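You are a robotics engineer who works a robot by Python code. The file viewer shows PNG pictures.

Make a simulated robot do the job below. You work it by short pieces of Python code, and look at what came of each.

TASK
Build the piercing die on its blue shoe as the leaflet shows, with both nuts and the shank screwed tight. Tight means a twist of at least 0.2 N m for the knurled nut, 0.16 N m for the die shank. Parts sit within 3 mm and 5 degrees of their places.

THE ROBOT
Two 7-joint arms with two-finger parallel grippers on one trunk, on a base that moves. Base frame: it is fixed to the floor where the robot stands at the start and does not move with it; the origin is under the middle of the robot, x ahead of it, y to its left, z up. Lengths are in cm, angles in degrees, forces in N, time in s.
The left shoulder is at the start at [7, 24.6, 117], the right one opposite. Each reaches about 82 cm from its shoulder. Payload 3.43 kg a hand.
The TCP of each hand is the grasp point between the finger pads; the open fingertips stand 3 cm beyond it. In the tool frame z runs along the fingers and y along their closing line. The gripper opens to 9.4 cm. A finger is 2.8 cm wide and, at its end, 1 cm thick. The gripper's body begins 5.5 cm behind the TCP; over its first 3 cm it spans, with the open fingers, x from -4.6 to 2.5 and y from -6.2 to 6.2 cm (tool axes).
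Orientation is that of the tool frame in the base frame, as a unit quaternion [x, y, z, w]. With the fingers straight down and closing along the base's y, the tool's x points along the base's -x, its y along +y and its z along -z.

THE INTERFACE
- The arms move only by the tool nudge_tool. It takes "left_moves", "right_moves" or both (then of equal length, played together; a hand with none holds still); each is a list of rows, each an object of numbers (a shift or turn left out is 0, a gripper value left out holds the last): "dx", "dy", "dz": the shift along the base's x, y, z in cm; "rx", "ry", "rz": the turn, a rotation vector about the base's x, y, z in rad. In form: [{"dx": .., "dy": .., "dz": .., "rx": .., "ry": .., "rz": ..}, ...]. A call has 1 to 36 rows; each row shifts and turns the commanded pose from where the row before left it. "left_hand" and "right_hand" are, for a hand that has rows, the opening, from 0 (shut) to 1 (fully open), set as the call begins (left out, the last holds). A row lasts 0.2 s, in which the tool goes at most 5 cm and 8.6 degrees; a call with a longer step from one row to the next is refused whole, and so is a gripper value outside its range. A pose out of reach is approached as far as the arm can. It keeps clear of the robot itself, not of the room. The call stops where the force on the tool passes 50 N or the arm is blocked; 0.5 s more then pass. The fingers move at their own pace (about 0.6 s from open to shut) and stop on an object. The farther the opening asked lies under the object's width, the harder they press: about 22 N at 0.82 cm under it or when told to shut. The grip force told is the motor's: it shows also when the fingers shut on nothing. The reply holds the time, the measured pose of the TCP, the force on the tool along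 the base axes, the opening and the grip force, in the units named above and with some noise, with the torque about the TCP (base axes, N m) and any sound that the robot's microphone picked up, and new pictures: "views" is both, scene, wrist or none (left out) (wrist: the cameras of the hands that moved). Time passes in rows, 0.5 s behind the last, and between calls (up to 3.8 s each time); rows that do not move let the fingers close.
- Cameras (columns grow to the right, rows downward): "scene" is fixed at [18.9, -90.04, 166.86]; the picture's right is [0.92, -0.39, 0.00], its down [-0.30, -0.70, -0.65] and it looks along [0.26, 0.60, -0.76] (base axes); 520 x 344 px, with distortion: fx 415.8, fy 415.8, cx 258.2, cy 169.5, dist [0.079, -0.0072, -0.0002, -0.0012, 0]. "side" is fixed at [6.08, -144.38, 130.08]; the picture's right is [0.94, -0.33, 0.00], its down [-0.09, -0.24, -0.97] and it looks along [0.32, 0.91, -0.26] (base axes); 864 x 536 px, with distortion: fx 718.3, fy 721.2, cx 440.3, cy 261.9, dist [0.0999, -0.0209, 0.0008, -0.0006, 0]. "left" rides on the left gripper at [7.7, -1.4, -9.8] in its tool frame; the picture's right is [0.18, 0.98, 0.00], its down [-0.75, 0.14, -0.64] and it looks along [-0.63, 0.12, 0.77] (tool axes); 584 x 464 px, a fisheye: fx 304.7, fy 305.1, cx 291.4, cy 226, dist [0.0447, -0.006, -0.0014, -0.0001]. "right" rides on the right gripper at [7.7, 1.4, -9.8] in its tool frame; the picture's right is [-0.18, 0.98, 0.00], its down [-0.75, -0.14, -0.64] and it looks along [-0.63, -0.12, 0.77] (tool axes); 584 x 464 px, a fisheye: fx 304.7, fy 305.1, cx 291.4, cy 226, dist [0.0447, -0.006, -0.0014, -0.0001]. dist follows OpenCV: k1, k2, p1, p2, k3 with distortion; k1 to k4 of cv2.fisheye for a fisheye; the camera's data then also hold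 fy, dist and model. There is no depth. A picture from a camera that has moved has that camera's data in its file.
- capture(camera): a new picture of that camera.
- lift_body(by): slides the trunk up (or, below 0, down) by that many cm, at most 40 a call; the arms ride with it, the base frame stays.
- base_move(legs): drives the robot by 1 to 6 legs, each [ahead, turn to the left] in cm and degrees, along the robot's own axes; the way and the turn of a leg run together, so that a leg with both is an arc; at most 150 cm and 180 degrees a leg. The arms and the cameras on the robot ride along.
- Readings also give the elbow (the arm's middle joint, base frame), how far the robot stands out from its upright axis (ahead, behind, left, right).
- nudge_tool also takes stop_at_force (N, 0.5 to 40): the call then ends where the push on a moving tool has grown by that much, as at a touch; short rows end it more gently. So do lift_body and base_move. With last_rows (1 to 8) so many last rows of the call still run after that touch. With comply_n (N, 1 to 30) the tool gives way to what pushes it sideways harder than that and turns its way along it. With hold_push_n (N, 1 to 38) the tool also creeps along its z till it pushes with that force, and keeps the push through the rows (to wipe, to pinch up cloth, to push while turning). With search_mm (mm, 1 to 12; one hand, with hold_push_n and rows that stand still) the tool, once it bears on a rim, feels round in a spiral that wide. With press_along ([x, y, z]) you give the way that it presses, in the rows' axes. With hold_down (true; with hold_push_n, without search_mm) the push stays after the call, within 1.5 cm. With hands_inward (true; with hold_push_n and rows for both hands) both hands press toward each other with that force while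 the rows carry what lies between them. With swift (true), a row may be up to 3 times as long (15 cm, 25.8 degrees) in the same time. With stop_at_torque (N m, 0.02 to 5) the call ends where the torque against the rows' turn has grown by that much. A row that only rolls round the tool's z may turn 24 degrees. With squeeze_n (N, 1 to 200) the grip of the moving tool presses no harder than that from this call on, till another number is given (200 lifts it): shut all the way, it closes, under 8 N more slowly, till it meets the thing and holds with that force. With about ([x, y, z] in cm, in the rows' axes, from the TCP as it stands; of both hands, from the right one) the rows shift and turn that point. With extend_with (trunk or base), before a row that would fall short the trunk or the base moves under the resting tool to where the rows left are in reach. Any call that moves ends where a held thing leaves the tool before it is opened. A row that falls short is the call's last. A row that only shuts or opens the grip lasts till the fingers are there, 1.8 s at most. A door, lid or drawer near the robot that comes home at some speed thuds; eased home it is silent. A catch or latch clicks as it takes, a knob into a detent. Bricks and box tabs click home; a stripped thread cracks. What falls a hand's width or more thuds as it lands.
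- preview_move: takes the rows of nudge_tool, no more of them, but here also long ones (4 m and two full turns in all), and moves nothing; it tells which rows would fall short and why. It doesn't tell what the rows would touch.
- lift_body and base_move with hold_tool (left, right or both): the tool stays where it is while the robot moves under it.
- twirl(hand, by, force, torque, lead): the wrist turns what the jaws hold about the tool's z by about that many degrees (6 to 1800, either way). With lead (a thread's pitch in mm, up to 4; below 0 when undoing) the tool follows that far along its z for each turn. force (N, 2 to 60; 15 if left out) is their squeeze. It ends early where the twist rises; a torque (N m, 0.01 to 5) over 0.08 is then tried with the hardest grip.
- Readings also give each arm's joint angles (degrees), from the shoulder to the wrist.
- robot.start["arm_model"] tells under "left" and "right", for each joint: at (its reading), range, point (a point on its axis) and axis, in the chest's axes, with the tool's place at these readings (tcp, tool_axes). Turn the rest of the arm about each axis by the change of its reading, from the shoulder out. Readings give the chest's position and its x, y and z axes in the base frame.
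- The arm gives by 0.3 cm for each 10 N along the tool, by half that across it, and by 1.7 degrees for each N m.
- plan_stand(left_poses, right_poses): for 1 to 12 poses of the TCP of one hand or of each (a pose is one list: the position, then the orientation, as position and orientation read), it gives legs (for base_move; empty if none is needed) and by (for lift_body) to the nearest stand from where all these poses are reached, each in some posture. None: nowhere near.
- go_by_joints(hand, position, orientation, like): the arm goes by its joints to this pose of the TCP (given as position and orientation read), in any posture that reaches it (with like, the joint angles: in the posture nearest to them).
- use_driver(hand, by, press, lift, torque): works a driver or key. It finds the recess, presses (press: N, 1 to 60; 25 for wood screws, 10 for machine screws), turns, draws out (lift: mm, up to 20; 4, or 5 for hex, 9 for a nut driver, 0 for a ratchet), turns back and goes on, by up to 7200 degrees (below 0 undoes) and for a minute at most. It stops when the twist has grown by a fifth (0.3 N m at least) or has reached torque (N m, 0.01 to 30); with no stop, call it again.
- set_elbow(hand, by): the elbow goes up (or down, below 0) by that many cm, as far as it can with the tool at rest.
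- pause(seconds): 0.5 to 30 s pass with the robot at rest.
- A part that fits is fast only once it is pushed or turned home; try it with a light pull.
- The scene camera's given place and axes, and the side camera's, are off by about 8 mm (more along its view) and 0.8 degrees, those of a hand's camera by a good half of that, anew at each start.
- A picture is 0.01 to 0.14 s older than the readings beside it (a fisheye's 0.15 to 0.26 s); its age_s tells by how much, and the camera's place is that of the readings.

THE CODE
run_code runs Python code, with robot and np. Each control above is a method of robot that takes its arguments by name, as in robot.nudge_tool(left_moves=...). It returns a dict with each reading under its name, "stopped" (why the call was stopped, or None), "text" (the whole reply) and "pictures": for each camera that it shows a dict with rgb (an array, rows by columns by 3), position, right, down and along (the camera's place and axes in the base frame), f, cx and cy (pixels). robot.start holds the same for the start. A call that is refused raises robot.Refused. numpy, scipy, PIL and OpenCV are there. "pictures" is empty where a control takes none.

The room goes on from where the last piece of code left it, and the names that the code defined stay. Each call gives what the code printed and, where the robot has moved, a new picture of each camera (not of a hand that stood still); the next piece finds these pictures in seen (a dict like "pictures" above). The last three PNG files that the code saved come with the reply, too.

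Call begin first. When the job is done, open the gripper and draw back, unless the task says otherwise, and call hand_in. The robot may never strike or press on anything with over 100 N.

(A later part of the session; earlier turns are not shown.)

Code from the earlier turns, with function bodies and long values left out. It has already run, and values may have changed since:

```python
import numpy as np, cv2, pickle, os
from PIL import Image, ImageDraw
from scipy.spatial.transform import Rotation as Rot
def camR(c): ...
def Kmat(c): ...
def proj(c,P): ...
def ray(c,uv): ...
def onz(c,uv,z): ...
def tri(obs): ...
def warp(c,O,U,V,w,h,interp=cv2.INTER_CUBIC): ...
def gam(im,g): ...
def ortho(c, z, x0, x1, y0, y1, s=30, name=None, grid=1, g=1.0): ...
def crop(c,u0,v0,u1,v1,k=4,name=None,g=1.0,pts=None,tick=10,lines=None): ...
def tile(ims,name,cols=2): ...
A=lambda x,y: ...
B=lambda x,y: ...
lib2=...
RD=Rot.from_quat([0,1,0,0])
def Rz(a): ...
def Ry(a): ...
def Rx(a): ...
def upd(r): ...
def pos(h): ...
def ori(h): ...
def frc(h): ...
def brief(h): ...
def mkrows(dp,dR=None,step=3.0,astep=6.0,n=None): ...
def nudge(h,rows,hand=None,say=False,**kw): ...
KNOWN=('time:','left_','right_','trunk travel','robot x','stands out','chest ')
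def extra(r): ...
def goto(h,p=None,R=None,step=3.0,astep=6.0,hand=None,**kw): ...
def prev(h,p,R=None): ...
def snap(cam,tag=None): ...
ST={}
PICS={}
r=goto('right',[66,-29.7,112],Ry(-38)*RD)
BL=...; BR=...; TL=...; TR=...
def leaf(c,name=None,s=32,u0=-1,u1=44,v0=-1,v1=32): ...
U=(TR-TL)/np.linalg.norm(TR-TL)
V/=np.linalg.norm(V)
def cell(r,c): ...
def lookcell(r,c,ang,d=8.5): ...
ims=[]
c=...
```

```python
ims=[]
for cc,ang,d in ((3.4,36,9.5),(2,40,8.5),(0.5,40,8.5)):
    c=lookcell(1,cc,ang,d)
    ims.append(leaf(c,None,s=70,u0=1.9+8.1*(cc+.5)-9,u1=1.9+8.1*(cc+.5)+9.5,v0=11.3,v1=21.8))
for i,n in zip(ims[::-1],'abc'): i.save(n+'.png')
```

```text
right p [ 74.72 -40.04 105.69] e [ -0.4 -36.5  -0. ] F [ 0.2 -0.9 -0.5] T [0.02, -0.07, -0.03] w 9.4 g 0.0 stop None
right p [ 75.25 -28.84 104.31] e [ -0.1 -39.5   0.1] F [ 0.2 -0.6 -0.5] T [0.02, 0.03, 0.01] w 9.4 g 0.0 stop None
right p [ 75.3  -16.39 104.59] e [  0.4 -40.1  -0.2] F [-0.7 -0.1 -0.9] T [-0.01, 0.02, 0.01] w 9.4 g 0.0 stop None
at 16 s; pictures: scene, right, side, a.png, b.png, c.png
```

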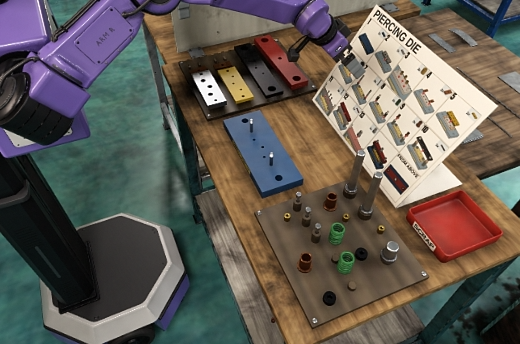

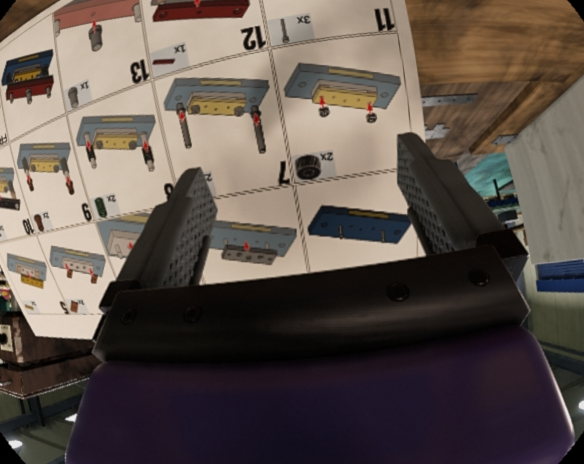

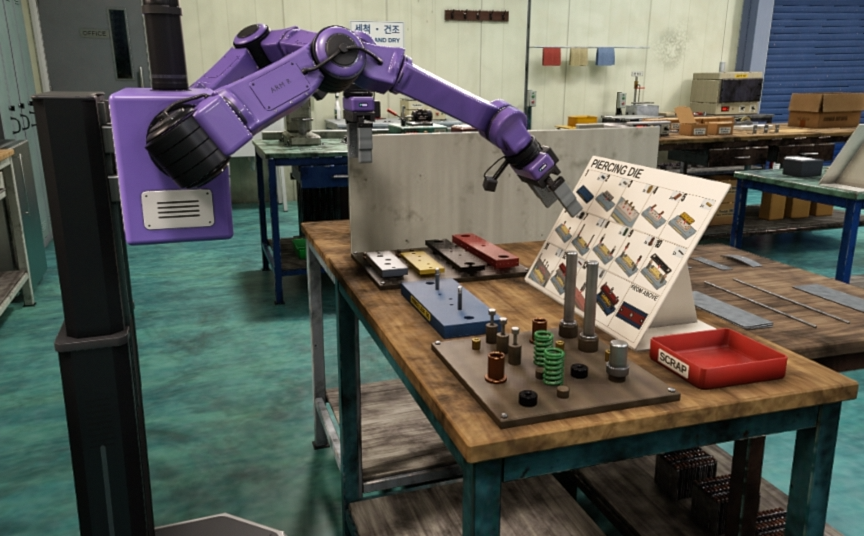

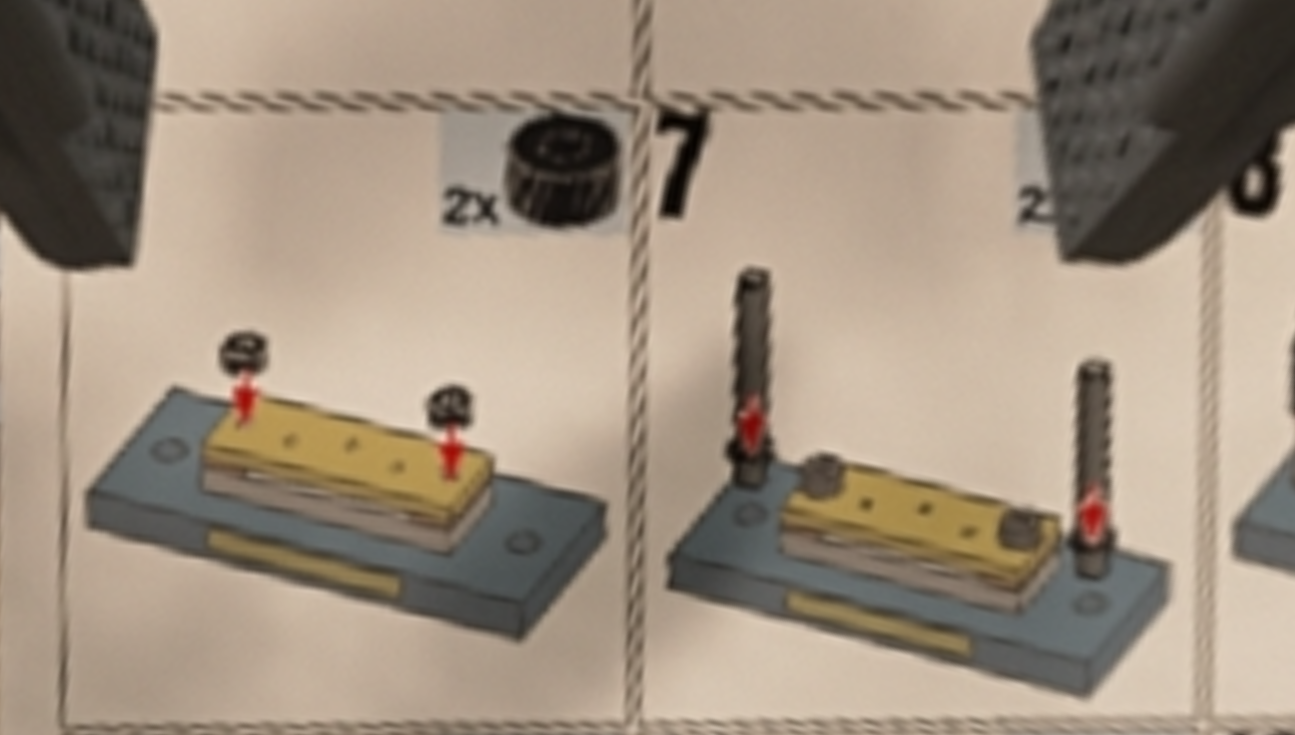

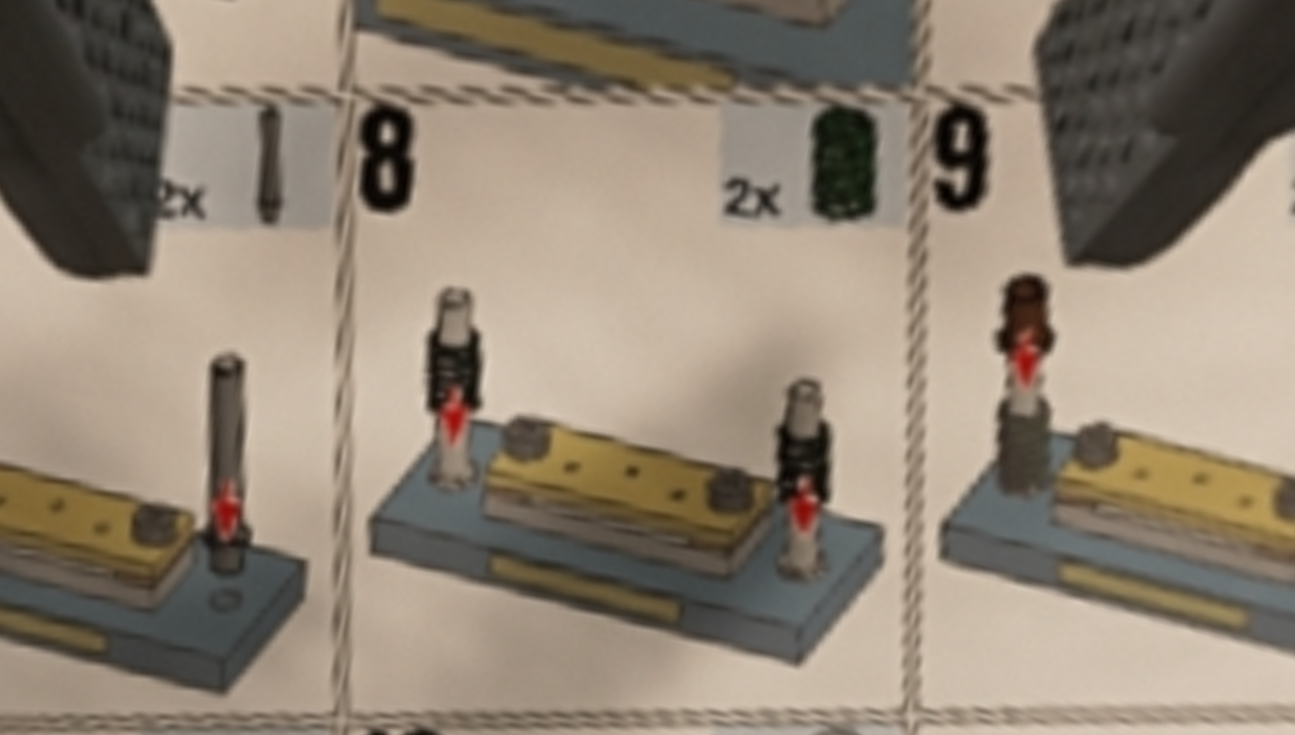

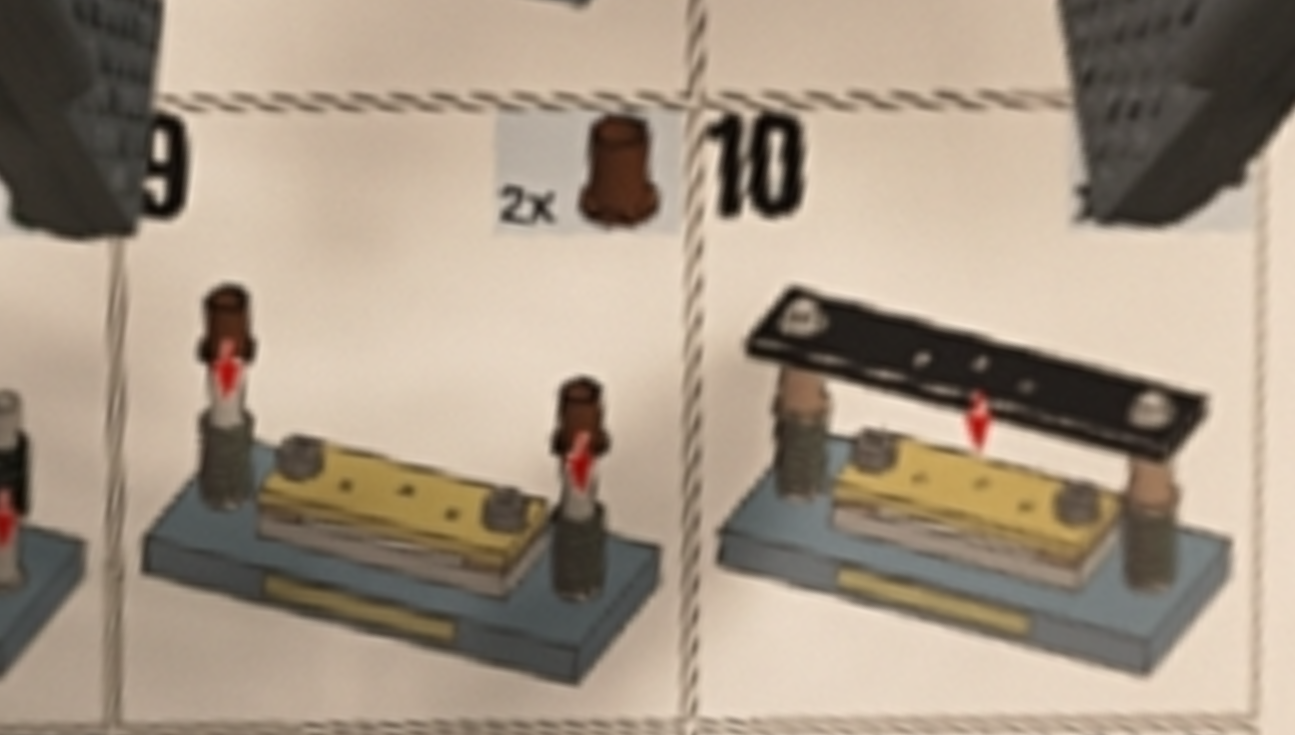

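```python
ims=[]
for cc,ang,d in ((0.5,32,9),(2,30,9.5)):
    c=lookcell(2,cc,ang,d)
    ims.append(leaf(c,None,s=60,u0=1.9+8.1*(cc+.5)-9,u1=1.9+8.1*(cc+.5)+(9.5 if cc<1 else 14),v0=20,v1=31))
for i,n in zip(ims,'abc'): i.save(n+'.png')
goto('right',pos('right')+[-4,0,12])
```

```text
right p [ 71.8  -16.88  97.91] e [  0.1 -32.    0.1] F [ 0.3 -0.1 -0.2] T [0.01, -0.02, -0.01] w 9.4 g 0.0 stop None
right p [ 71.33 -28.53  98.5 ] e [ -0.1 -30.1  -0.1] F [ 0.  -0.6 -1. ] T [-0.04, 0.0, 0.03] w 9.4 g 0.0 stop None
at 21 s; pictures: scene, right, side, a.png, b.png
```

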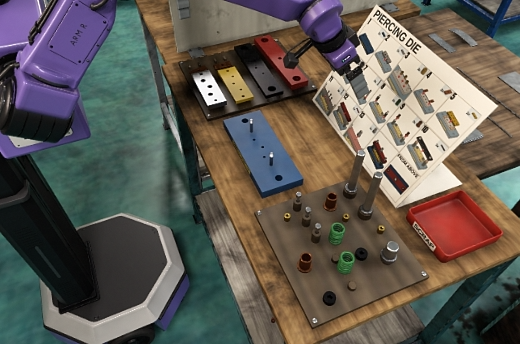

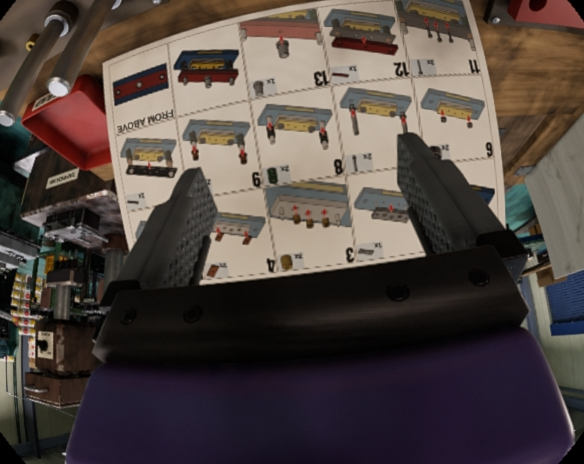

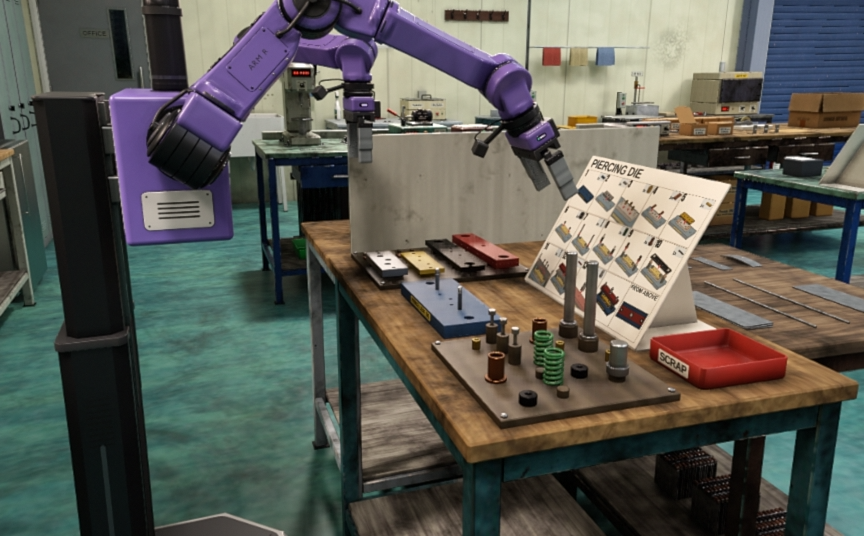

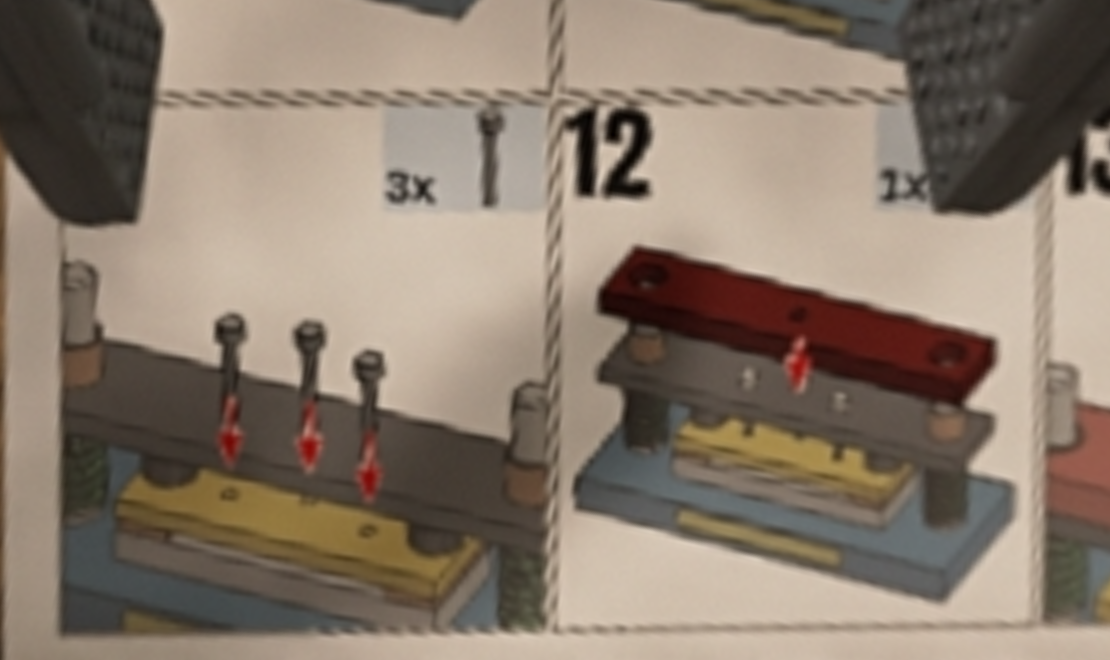

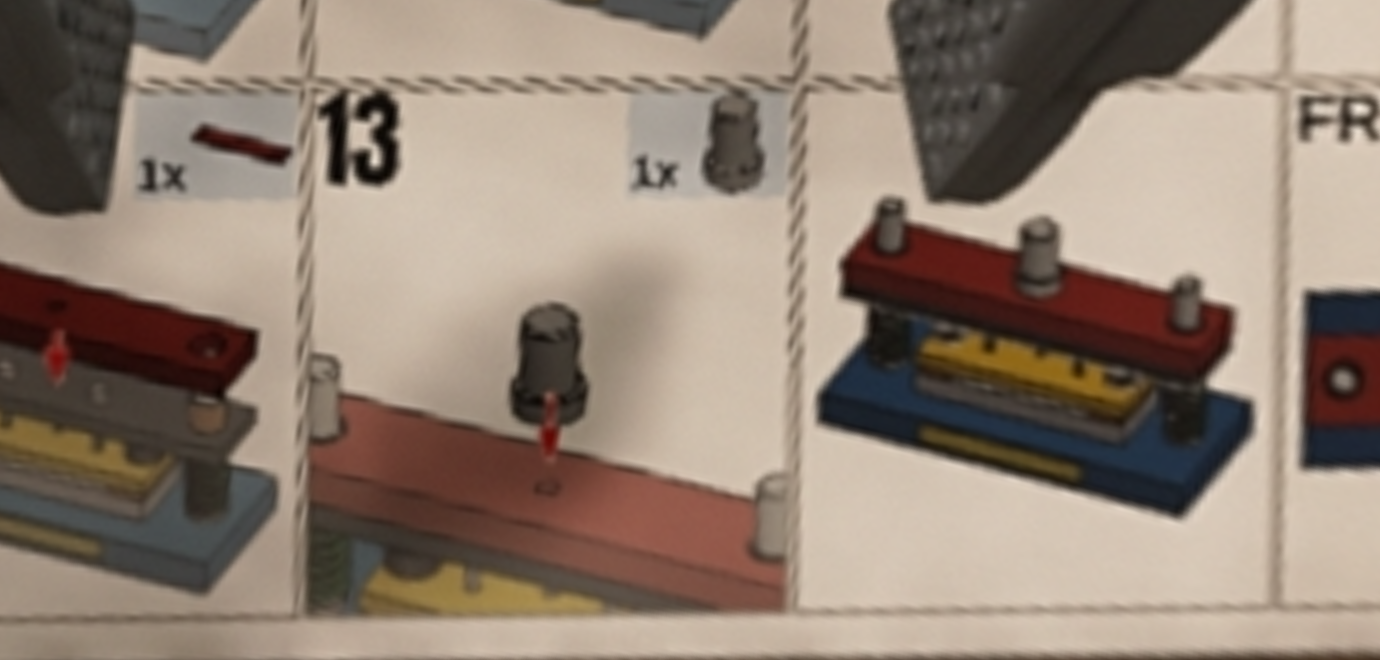

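```python
goto('right',[48,-32,113],RD); brief('right')
q=lambda a:list((Rz(a)*RD).as_quat())
print(robot.plan_stand(left_poses=[[70.6,11.3,90]+q(90),[70.6,11.3,106]+q(90),[50,-21.2,106]+q(90),[50,-21.2,90]+q(90),[47,21,89]+q(0)],
   right_poses=[[62,-60.7,92]+q(0),[62,-60.7,104]+q(0),[64.3,-49,108]+q(0),[45,-62,89]+q(0),[50,-10,108]+q(0)])['text'])
sc=snap('scene'); sd=snap('side')
crop(sc,20,150,300,344,4,'a.png',tick=20)
crop(sd,130,200,500,536,3,'b.png',tick=20,g=.7)
```

```text
right p [ 48.04 -31.98 113.11] e [ 0.1 -0.2 -0. ] F [0.  0.4 0.4] T [0.0, 0.0, 0.03] w 9.4 g 0.3 stop None
legs: [[0.0, -45.0], [10.61, 0.0], [0.0, 45.0]]
by: 0.0
at 23 s; pictures: scene, right, side, a.png, b.png
```

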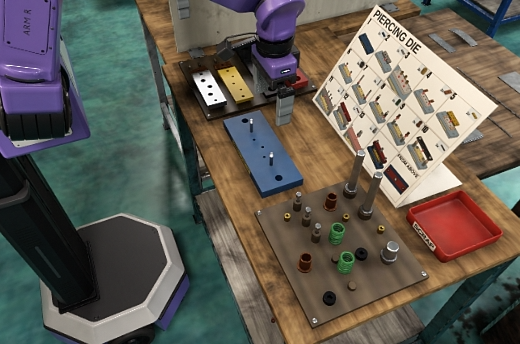

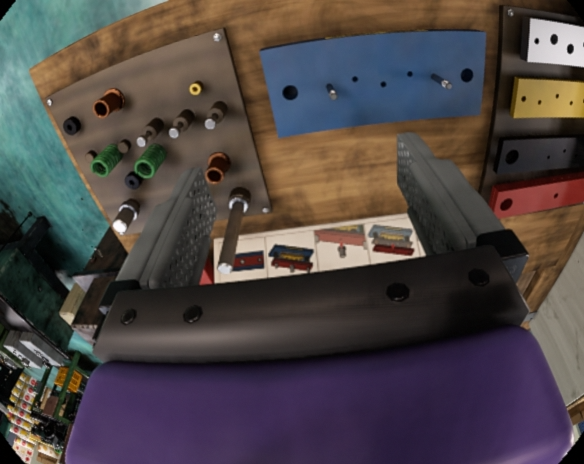

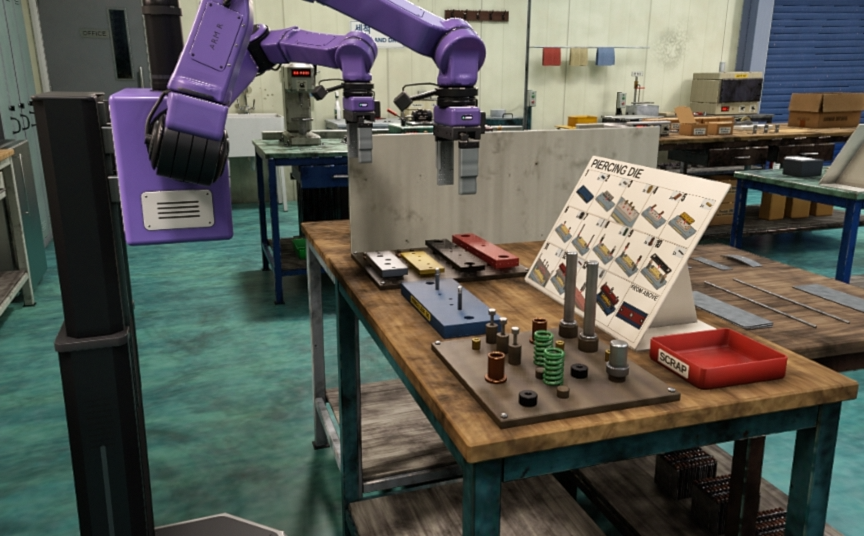

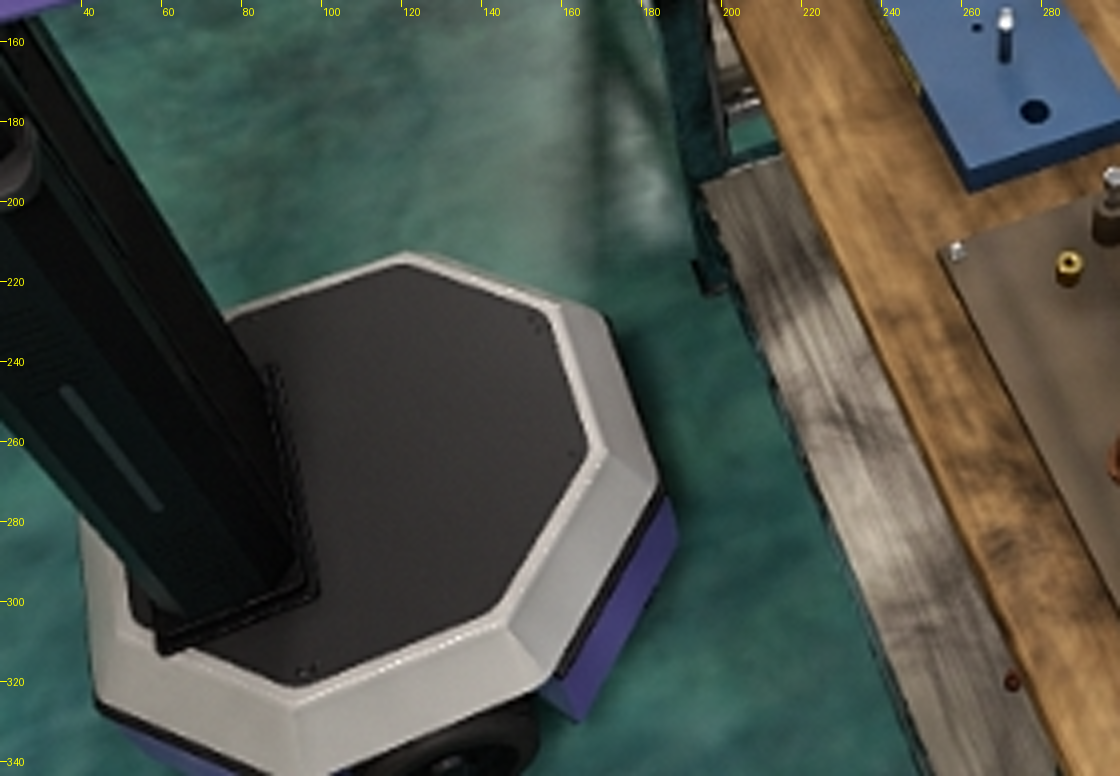

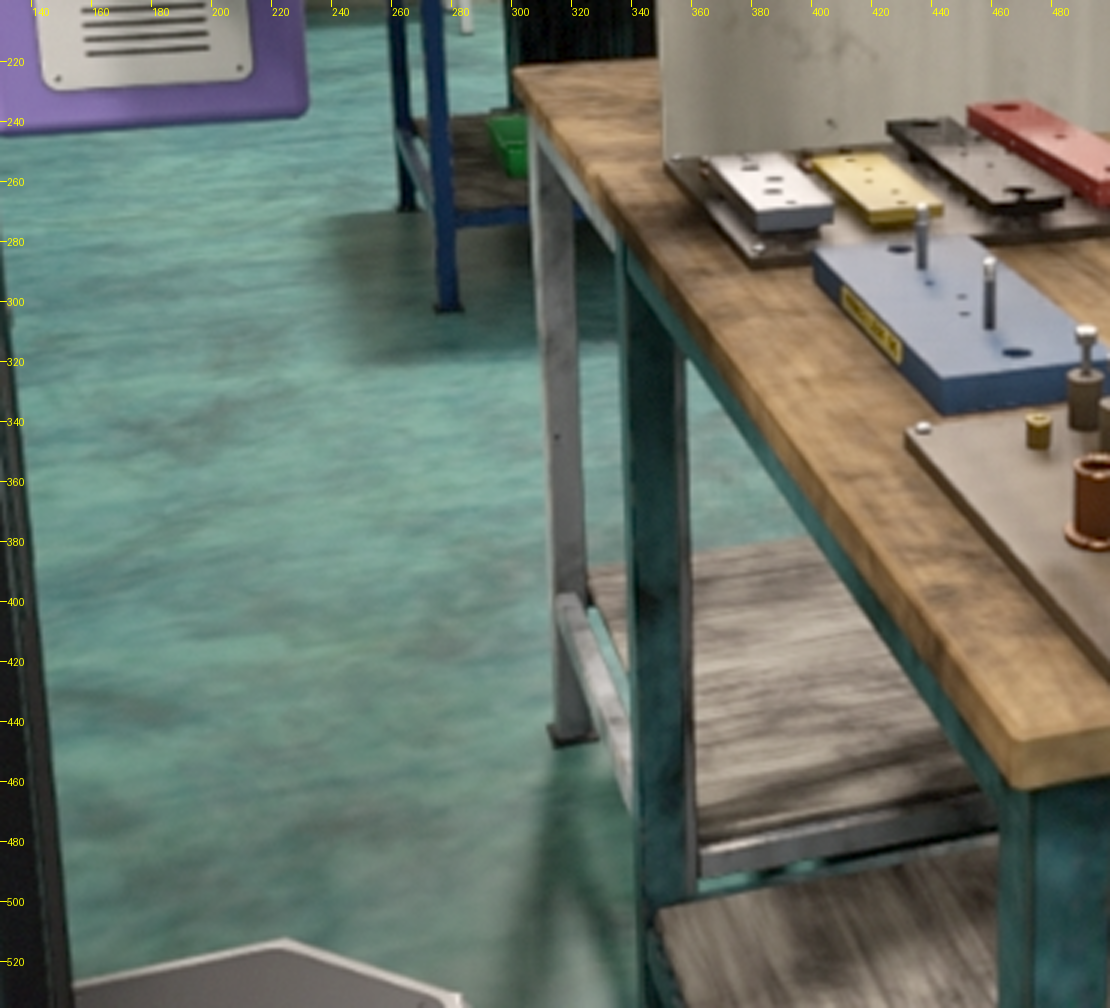

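```python
print('shelf',tri([(sc,[195.5,196]),(sd,[348,503])]))
print('base top',tri([(sc,[121,213]),(sd,[224,513])]))
print('base top2',tri([(sc,[158,225]),(sd,[283,531])]))
for z in (18,22,26): print(z,onz(sc,[[185,272],[171,229],[251,343],[195.5,196]],z))
print(onz(sc,[[189,284],[164,330]],5))
print(onz(sc,[[207,160],[283,343]],85.3))
```

```text
shelf (array([38.046, 22.018, 20.605]), [[2.3, -0.2], [-3.9, 0.1]])
base top (array([ 7.321, 22.225, 24.993]), [[3.3, -0.3], [-5.3, -0.2]])
base top2 (array([19.778, 11.01 , 24.275]), [[3.7, -0.4], [-6.2, -0.1]])
18 [[ 22.63   -9.349  18.   ]
 [ 22.821  11.794  18.   ]
 [ 36.027 -43.81   18.   ]
 [ 37.391  24.295  18.   ]]
22 [[ 22.529 -11.517  22.   ]
 [ 22.716   9.058  22.   ]
 [ 35.566 -45.052  22.   ]
 [ 36.894  21.222  22.   ]]
26 [[ 22.429 -13.685  26.   ]
 [ 22.611   6.322  26.   ]
 [ 35.106 -46.295  26.   ]
 [ 36.397  18.15   26.   ]]
[[ 22.951  -8.122   5.   ]
 [  8.965 -22.139   5.   ]]
[[ 35.397 -17.229  85.3  ]
 [ 33.832 -67.084  85.3  ]]
at 23 s; pictures: none, as the robot has not moved
```

```python
r=upd(robot.base_move(legs=[[9,0]])); print(r['text'])
print(robot.plan_stand(left_poses=[[70.6,11.3,90]+q(90),[70.6,11.3,106]+q(90),[50,-21.2,106]+q(90),[50,-21.2,90]+q(90),[47,21,89]+q(0)],
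   right_poses=[[62,-60.7,92]+q(0),[62,-60.7,104]+q(0),[64.3,-49,108]+q(0),[45,-62,89]+q(0),[50,-10,108]+q(0)])['text'])
```

```text
time: 24.9
left_position: [50.98, 11.95, 112.84]
left_orientation: [0.0, 1.0, 0.0, 0.001]
left_contact_force: [0.1, -0.3, 0.4]
left_wrist_torque: [-0.01, -0.04, -0.04]
left_width: 9.4
left_finger_force: 0.0
left_joint angles: [135.5, 39.5, 65.8, 112.0, 92.2, 102.3, -148.3]
left_elbow: [33.84, 40.87, 133.24]
right_position: [57.15, -32.02, 113.04]
right_orientation: [-0.001, 1.0, 0.001, -0.001]
right_contact_force: [0.5, -0.8, -0.6]
right_wrist_torque: [0.0, 0.02, 0.01]
right_width: 9.4
right_finger_force: 0.0
right_joint angles: [164.2, -2.2, -13.4, 101.3, 27.5, -75.3, 5.8]
right_elbow: [26.4, -24.25, 144.08]
trunk travel left (down, up): [-75.0, 9.0]
robot x, y, heading: [9.17, -0.16, 0.2]
stands out: [52.8, 27.2, 48.2, 38.3]
chest position: [9.23, -0.01, 117.05]
chest axes: [[1.0, 0.0, -0.0012], [0.0, 1.0, 0.0], [0.0012, 0.0, 1.0]]
legs: None
by: None
at 25 s; pictures: scene, right, left, side
```

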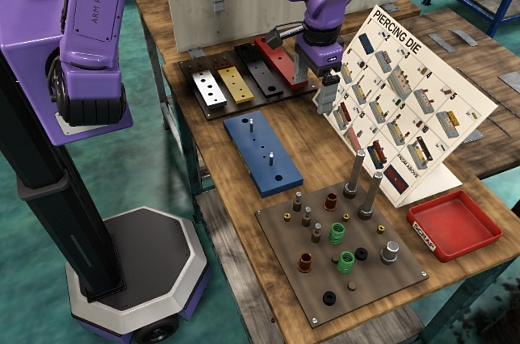

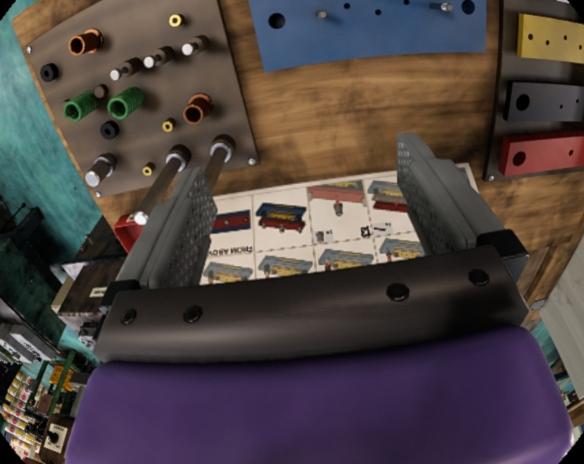

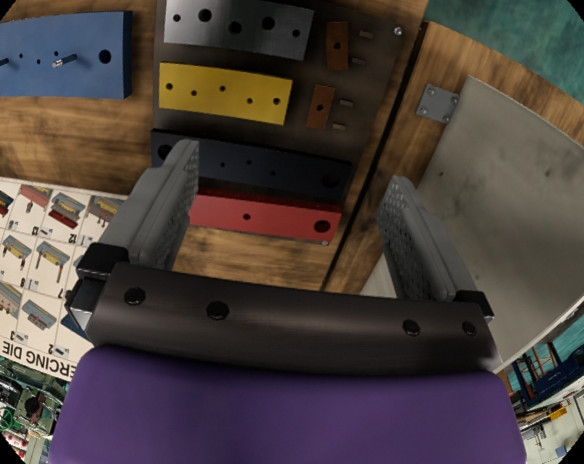

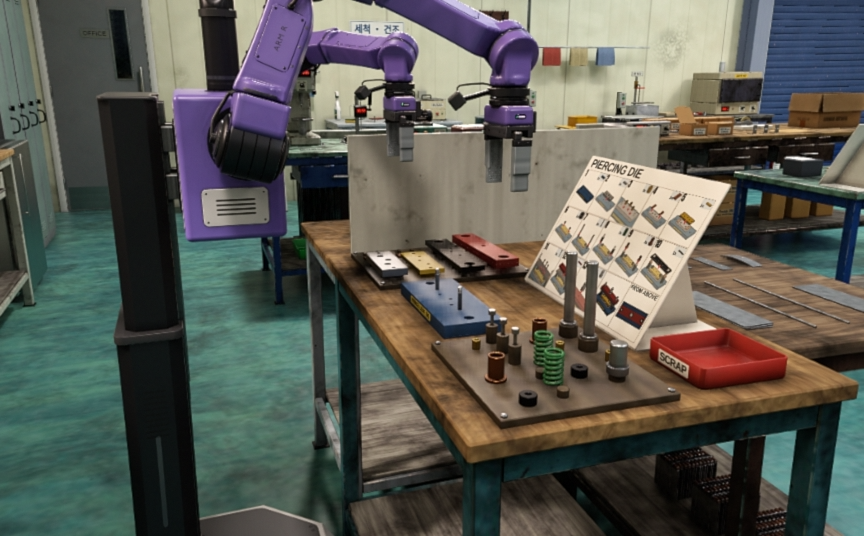

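```python
for p,a in (([70.6,11.3,90],90),([70.6,11.3,106],90),([70.6,11.3,90],-90),([50,-21.2,106],90),([50,-21.2,90],90),([50,-21.2,90],-90),([50,-21.2,106],-90),([47,21,89],0),([50,-27.6,92],0)):
    print('L',p,a,end=': '); prev('left',p,Rz(a)*RD)
for p,a in (([62,-60.7,92],0),([62,-60.7,104],0),([64.3,-49,108],0),([45,-62,89],0),([50,-10,108],0),([50,-21,90],0)):
    print('R',p,a,end=': '); prev('right',p,Rz(a)*RD)
```

```text
L [70.6, 11.3, 90] 90: every row is in reach
L [70.6, 11.3, 106] 90: every row is in reach
L [70.6, 11.3, 90] -90: left hand would fall short: row 4, 5, 6, 7, 8, 9, 10, 11, 12 (row 4: joint 7 at its end (1 is at the shoulder); short by 2.1 cm and 6.0 degrees; another posture of the arm reaches the last pose; with extend_with the robot looks for a place from which the rows are in reach)
L [50, -21.2, 106] 90: every row is in reach
L [50, -21.2, 90] 90: every row is in reach
L [50, -21.2, 90] -90: left hand would fall short: row 8, 9, 10, 11, 12 (row 8: joint 7 at its end (1 is at the shoulder); short by 3.4 cm and 10.0 degrees; another posture of the arm reaches the last pose; with extend_with the robot looks for a place from which the rows are in reach)
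L [50, -21.2, 106] -90: left hand would fall short: row 6, 7, 8, 9, 10, 11, 12 (row 6: joint 7 at its end (1 is at the shoulder); short by 1.9 cm and 5.0 degrees; another posture of the arm reaches the last pose; with extend_with the robot looks for a place from which the rows are in reach)
L [47, 21, 89] 0: every row is in reach
L [50, -27.6, 92] 0: left hand would fall short: row 9, 10 (row 9: the arm would meet the robot's body; short by 3.4 cm and 0.0 degrees; no clear posture reaches the last pose from here; it does with the tool turned by [-30.0, 0.0, 0.0] degrees about the base axes; with extend_with the robot looks for a place from which the rows are in reach)
R [62, -60.7, 92] 0: every row is in reach
R [62, -60.7, 104] 0: every row is in reach
R [64.3, -49, 108] 0: every row is in reach
R [45, -62, 89] 0: every row is in reach
R [50, -10, 108] 0: every row is in reach
R [50, -21, 90] 0: every row is in reach
at 25 s; pictures: scene, side
```

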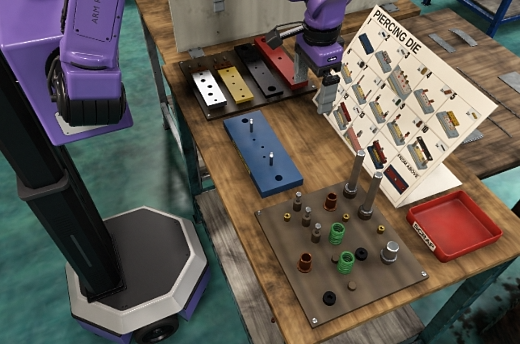

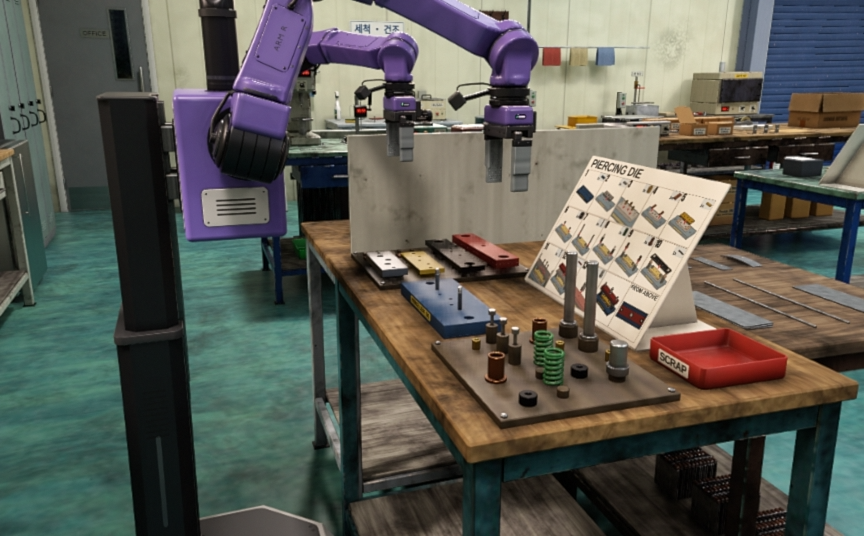

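```python
def settle(t=0.5): return upd(robot.pause(seconds=t))
def shot(h,tag=None,n=1):
    r=settle(0.5)
    c=snap(h,tag); c['tcp']=pos(h); c['q']=ori(h).as_quat(); c['w']=ST[h+'_width']; c['joints']=list(ST[h+'_joint angles'])
    if n>1:
        cs=[c]+[robot.capture(camera=h)['pictures'][h] for i in range(n-1)]
        c['rgb']=np.mean([k['rgb'].astype(float) for k in cs],0).round().astype(np.uint8)
        for key in ('position','right','down','along'): c[key]=np.mean([k[key] for k in cs],0)
    return c
for i in range(5):
    c=shot('right'); print(c['tcp'],c['q'],c['position'],c['along'],ST['time'], ori('right').inv().apply(c['position']-c['tcp']))
a=robot.capture(camera='right')['pictures']['right']; b=robot.capture(camera='right')['pictures']['right']
print(a['position'],b['position'],np.std(a['rgb'].astype(float)-b['rgb']))
goto('left',[50,18,118],RD)
CALR=[]
for p,e in (([50,-24,108],(0,0,0)),([50,-21,104],(0,0,45)),([54,-24,106],(0,0,85)),([52,-20,106],(0,0,-45)),([52,-20,106],(0,0,-90)),([50,-14,100],(0,0,0)),([50,-26,100],(0,0,0)),([50,-21,102],(0,20,0)),([50,-21,102],(0,-20,0)),([50,-21,104],(20,0,0)),([50,-21,104],(-20,0,0))):
    R=Rot.from_euler('xyz',e,degrees=True)*RD
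    r=goto('right',p,R,astep=7); 
    CALR.append(shot('right')); brief('right')
tile([Image.fromarray(c['rgb']) for c in CALR],'a.png',3)
```

```text
[ 57.11 -32.07 113.06] [-0.001  1.     0.001  0.   ] [ 49.42 -30.67 122.87] [ 0.632 -0.115 -0.766] 25.4 [ 7.687  1.435 -9.807]
[ 57.09 -32.07 113.07] [-0.001  1.     0.001  0.   ] [ 49.4  -30.67 122.89] [ 0.633 -0.115 -0.766] 25.9 [ 7.687  1.435 -9.817]
[ 57.09 -32.07 113.08] [-0.001  1.     0.001  0.   ] [ 49.39 -30.67 122.89] [ 0.633 -0.115 -0.766] 26.4 [ 7.697  1.435 -9.807]
[ 57.09 -32.07 113.07] [-0.001  1.     0.001  0.   ] [ 49.39 -30.67 122.89] [ 0.633 -0.115 -0.766] 26.9 [ 7.697  1.435 -9.817]
[ 57.09 -32.07 113.07] [-0.001  1.     0.001  0.   ] [ 49.4  -30.67 122.89] [ 0.633 -0.115 -0.766] 27.4 [ 7.687  1.435 -9.817]
[ 49.4  -30.67 122.89] [ 49.4  -30.67 122.89] 1.5147216842328681
right p [ 49.8  -24.03 108.01] e [ 0.1 -0.   0.1] F [-0.1  0.3 -0.1] T [-0.02, 0.02, -0.02] w 9.4 g 0.0 stop None
right p [ 50.16 -21.03 104.16] e [-0.2  0.1 45. ] F [-0.2 -0.6  0.2] T [0.0, -0.01, -0.02] w 9.4 g 0.0 stop None
right p [ 54.03 -23.99 105.87] e [ 0.2  0.  85. ] F [-0.1 -0.7 -0.1] T [0.04, 0.01, -0.01] w 9.4 g 0.0 stop None
right p [ 52.   -19.96 106.13] e [ -0.1   0.1 -45.2] F [ 0.4  0.1 -0.4] T [-0.01, -0.03, 0.02] w 9.4 g 0.1 stop None
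right p [ 51.91 -19.92 105.94] e [  0.   -0.2 -90. ] F [-0.1 -0.1  0. ] T [0.02, 0.0, 0.02] w 9.4 g 0.1 stop None
right p [ 50.1  -13.91  99.81] e [-0.2 -0.1  0. ] F [-0.3  0.1 -0.1] T [0.04, -0.02, 0.03] w 9.4 g 0.1 stop None
right p [ 49.84 -25.89 100.05] e [ 0.2  0.3 -0.1] F [ 0.3 -0.8  0.2] T [0.0, 0.0, -0.05] w 9.4 g 0.1 stop None
right p [ 50.03 -21.24 102.06] e [ 0.2 19.7  0. ] F [-0.6 -0.3 -0.1] T [0.0, -0.05, 0.0] w 9.4 g 0.2 stop None
right p [ 49.95 -20.96 102.02] e [  0.  -19.9  -0.1] F [ 0.3  0.6 -0.2] T [0.0, 0.03, 0.04] w 9.4 g 0.0 stop None
right p [ 50.01 -21.04 104.11] e [20.1 -0.1  0.5] F [-0.2 -0.3  0.5] T [-0.01, 0.0, 0.01] w 9.4 g 0.0 stop None
right p [ 50.08 -21.05 103.78] e [-20.4  -0.4  -0.1] F [ 0.   0.1 -0.1] T [0.02, 0.0, 0.0] w 9.4 g 0.0 stop None
at 58 s; pictures: scene, right, left, side, a.png
```

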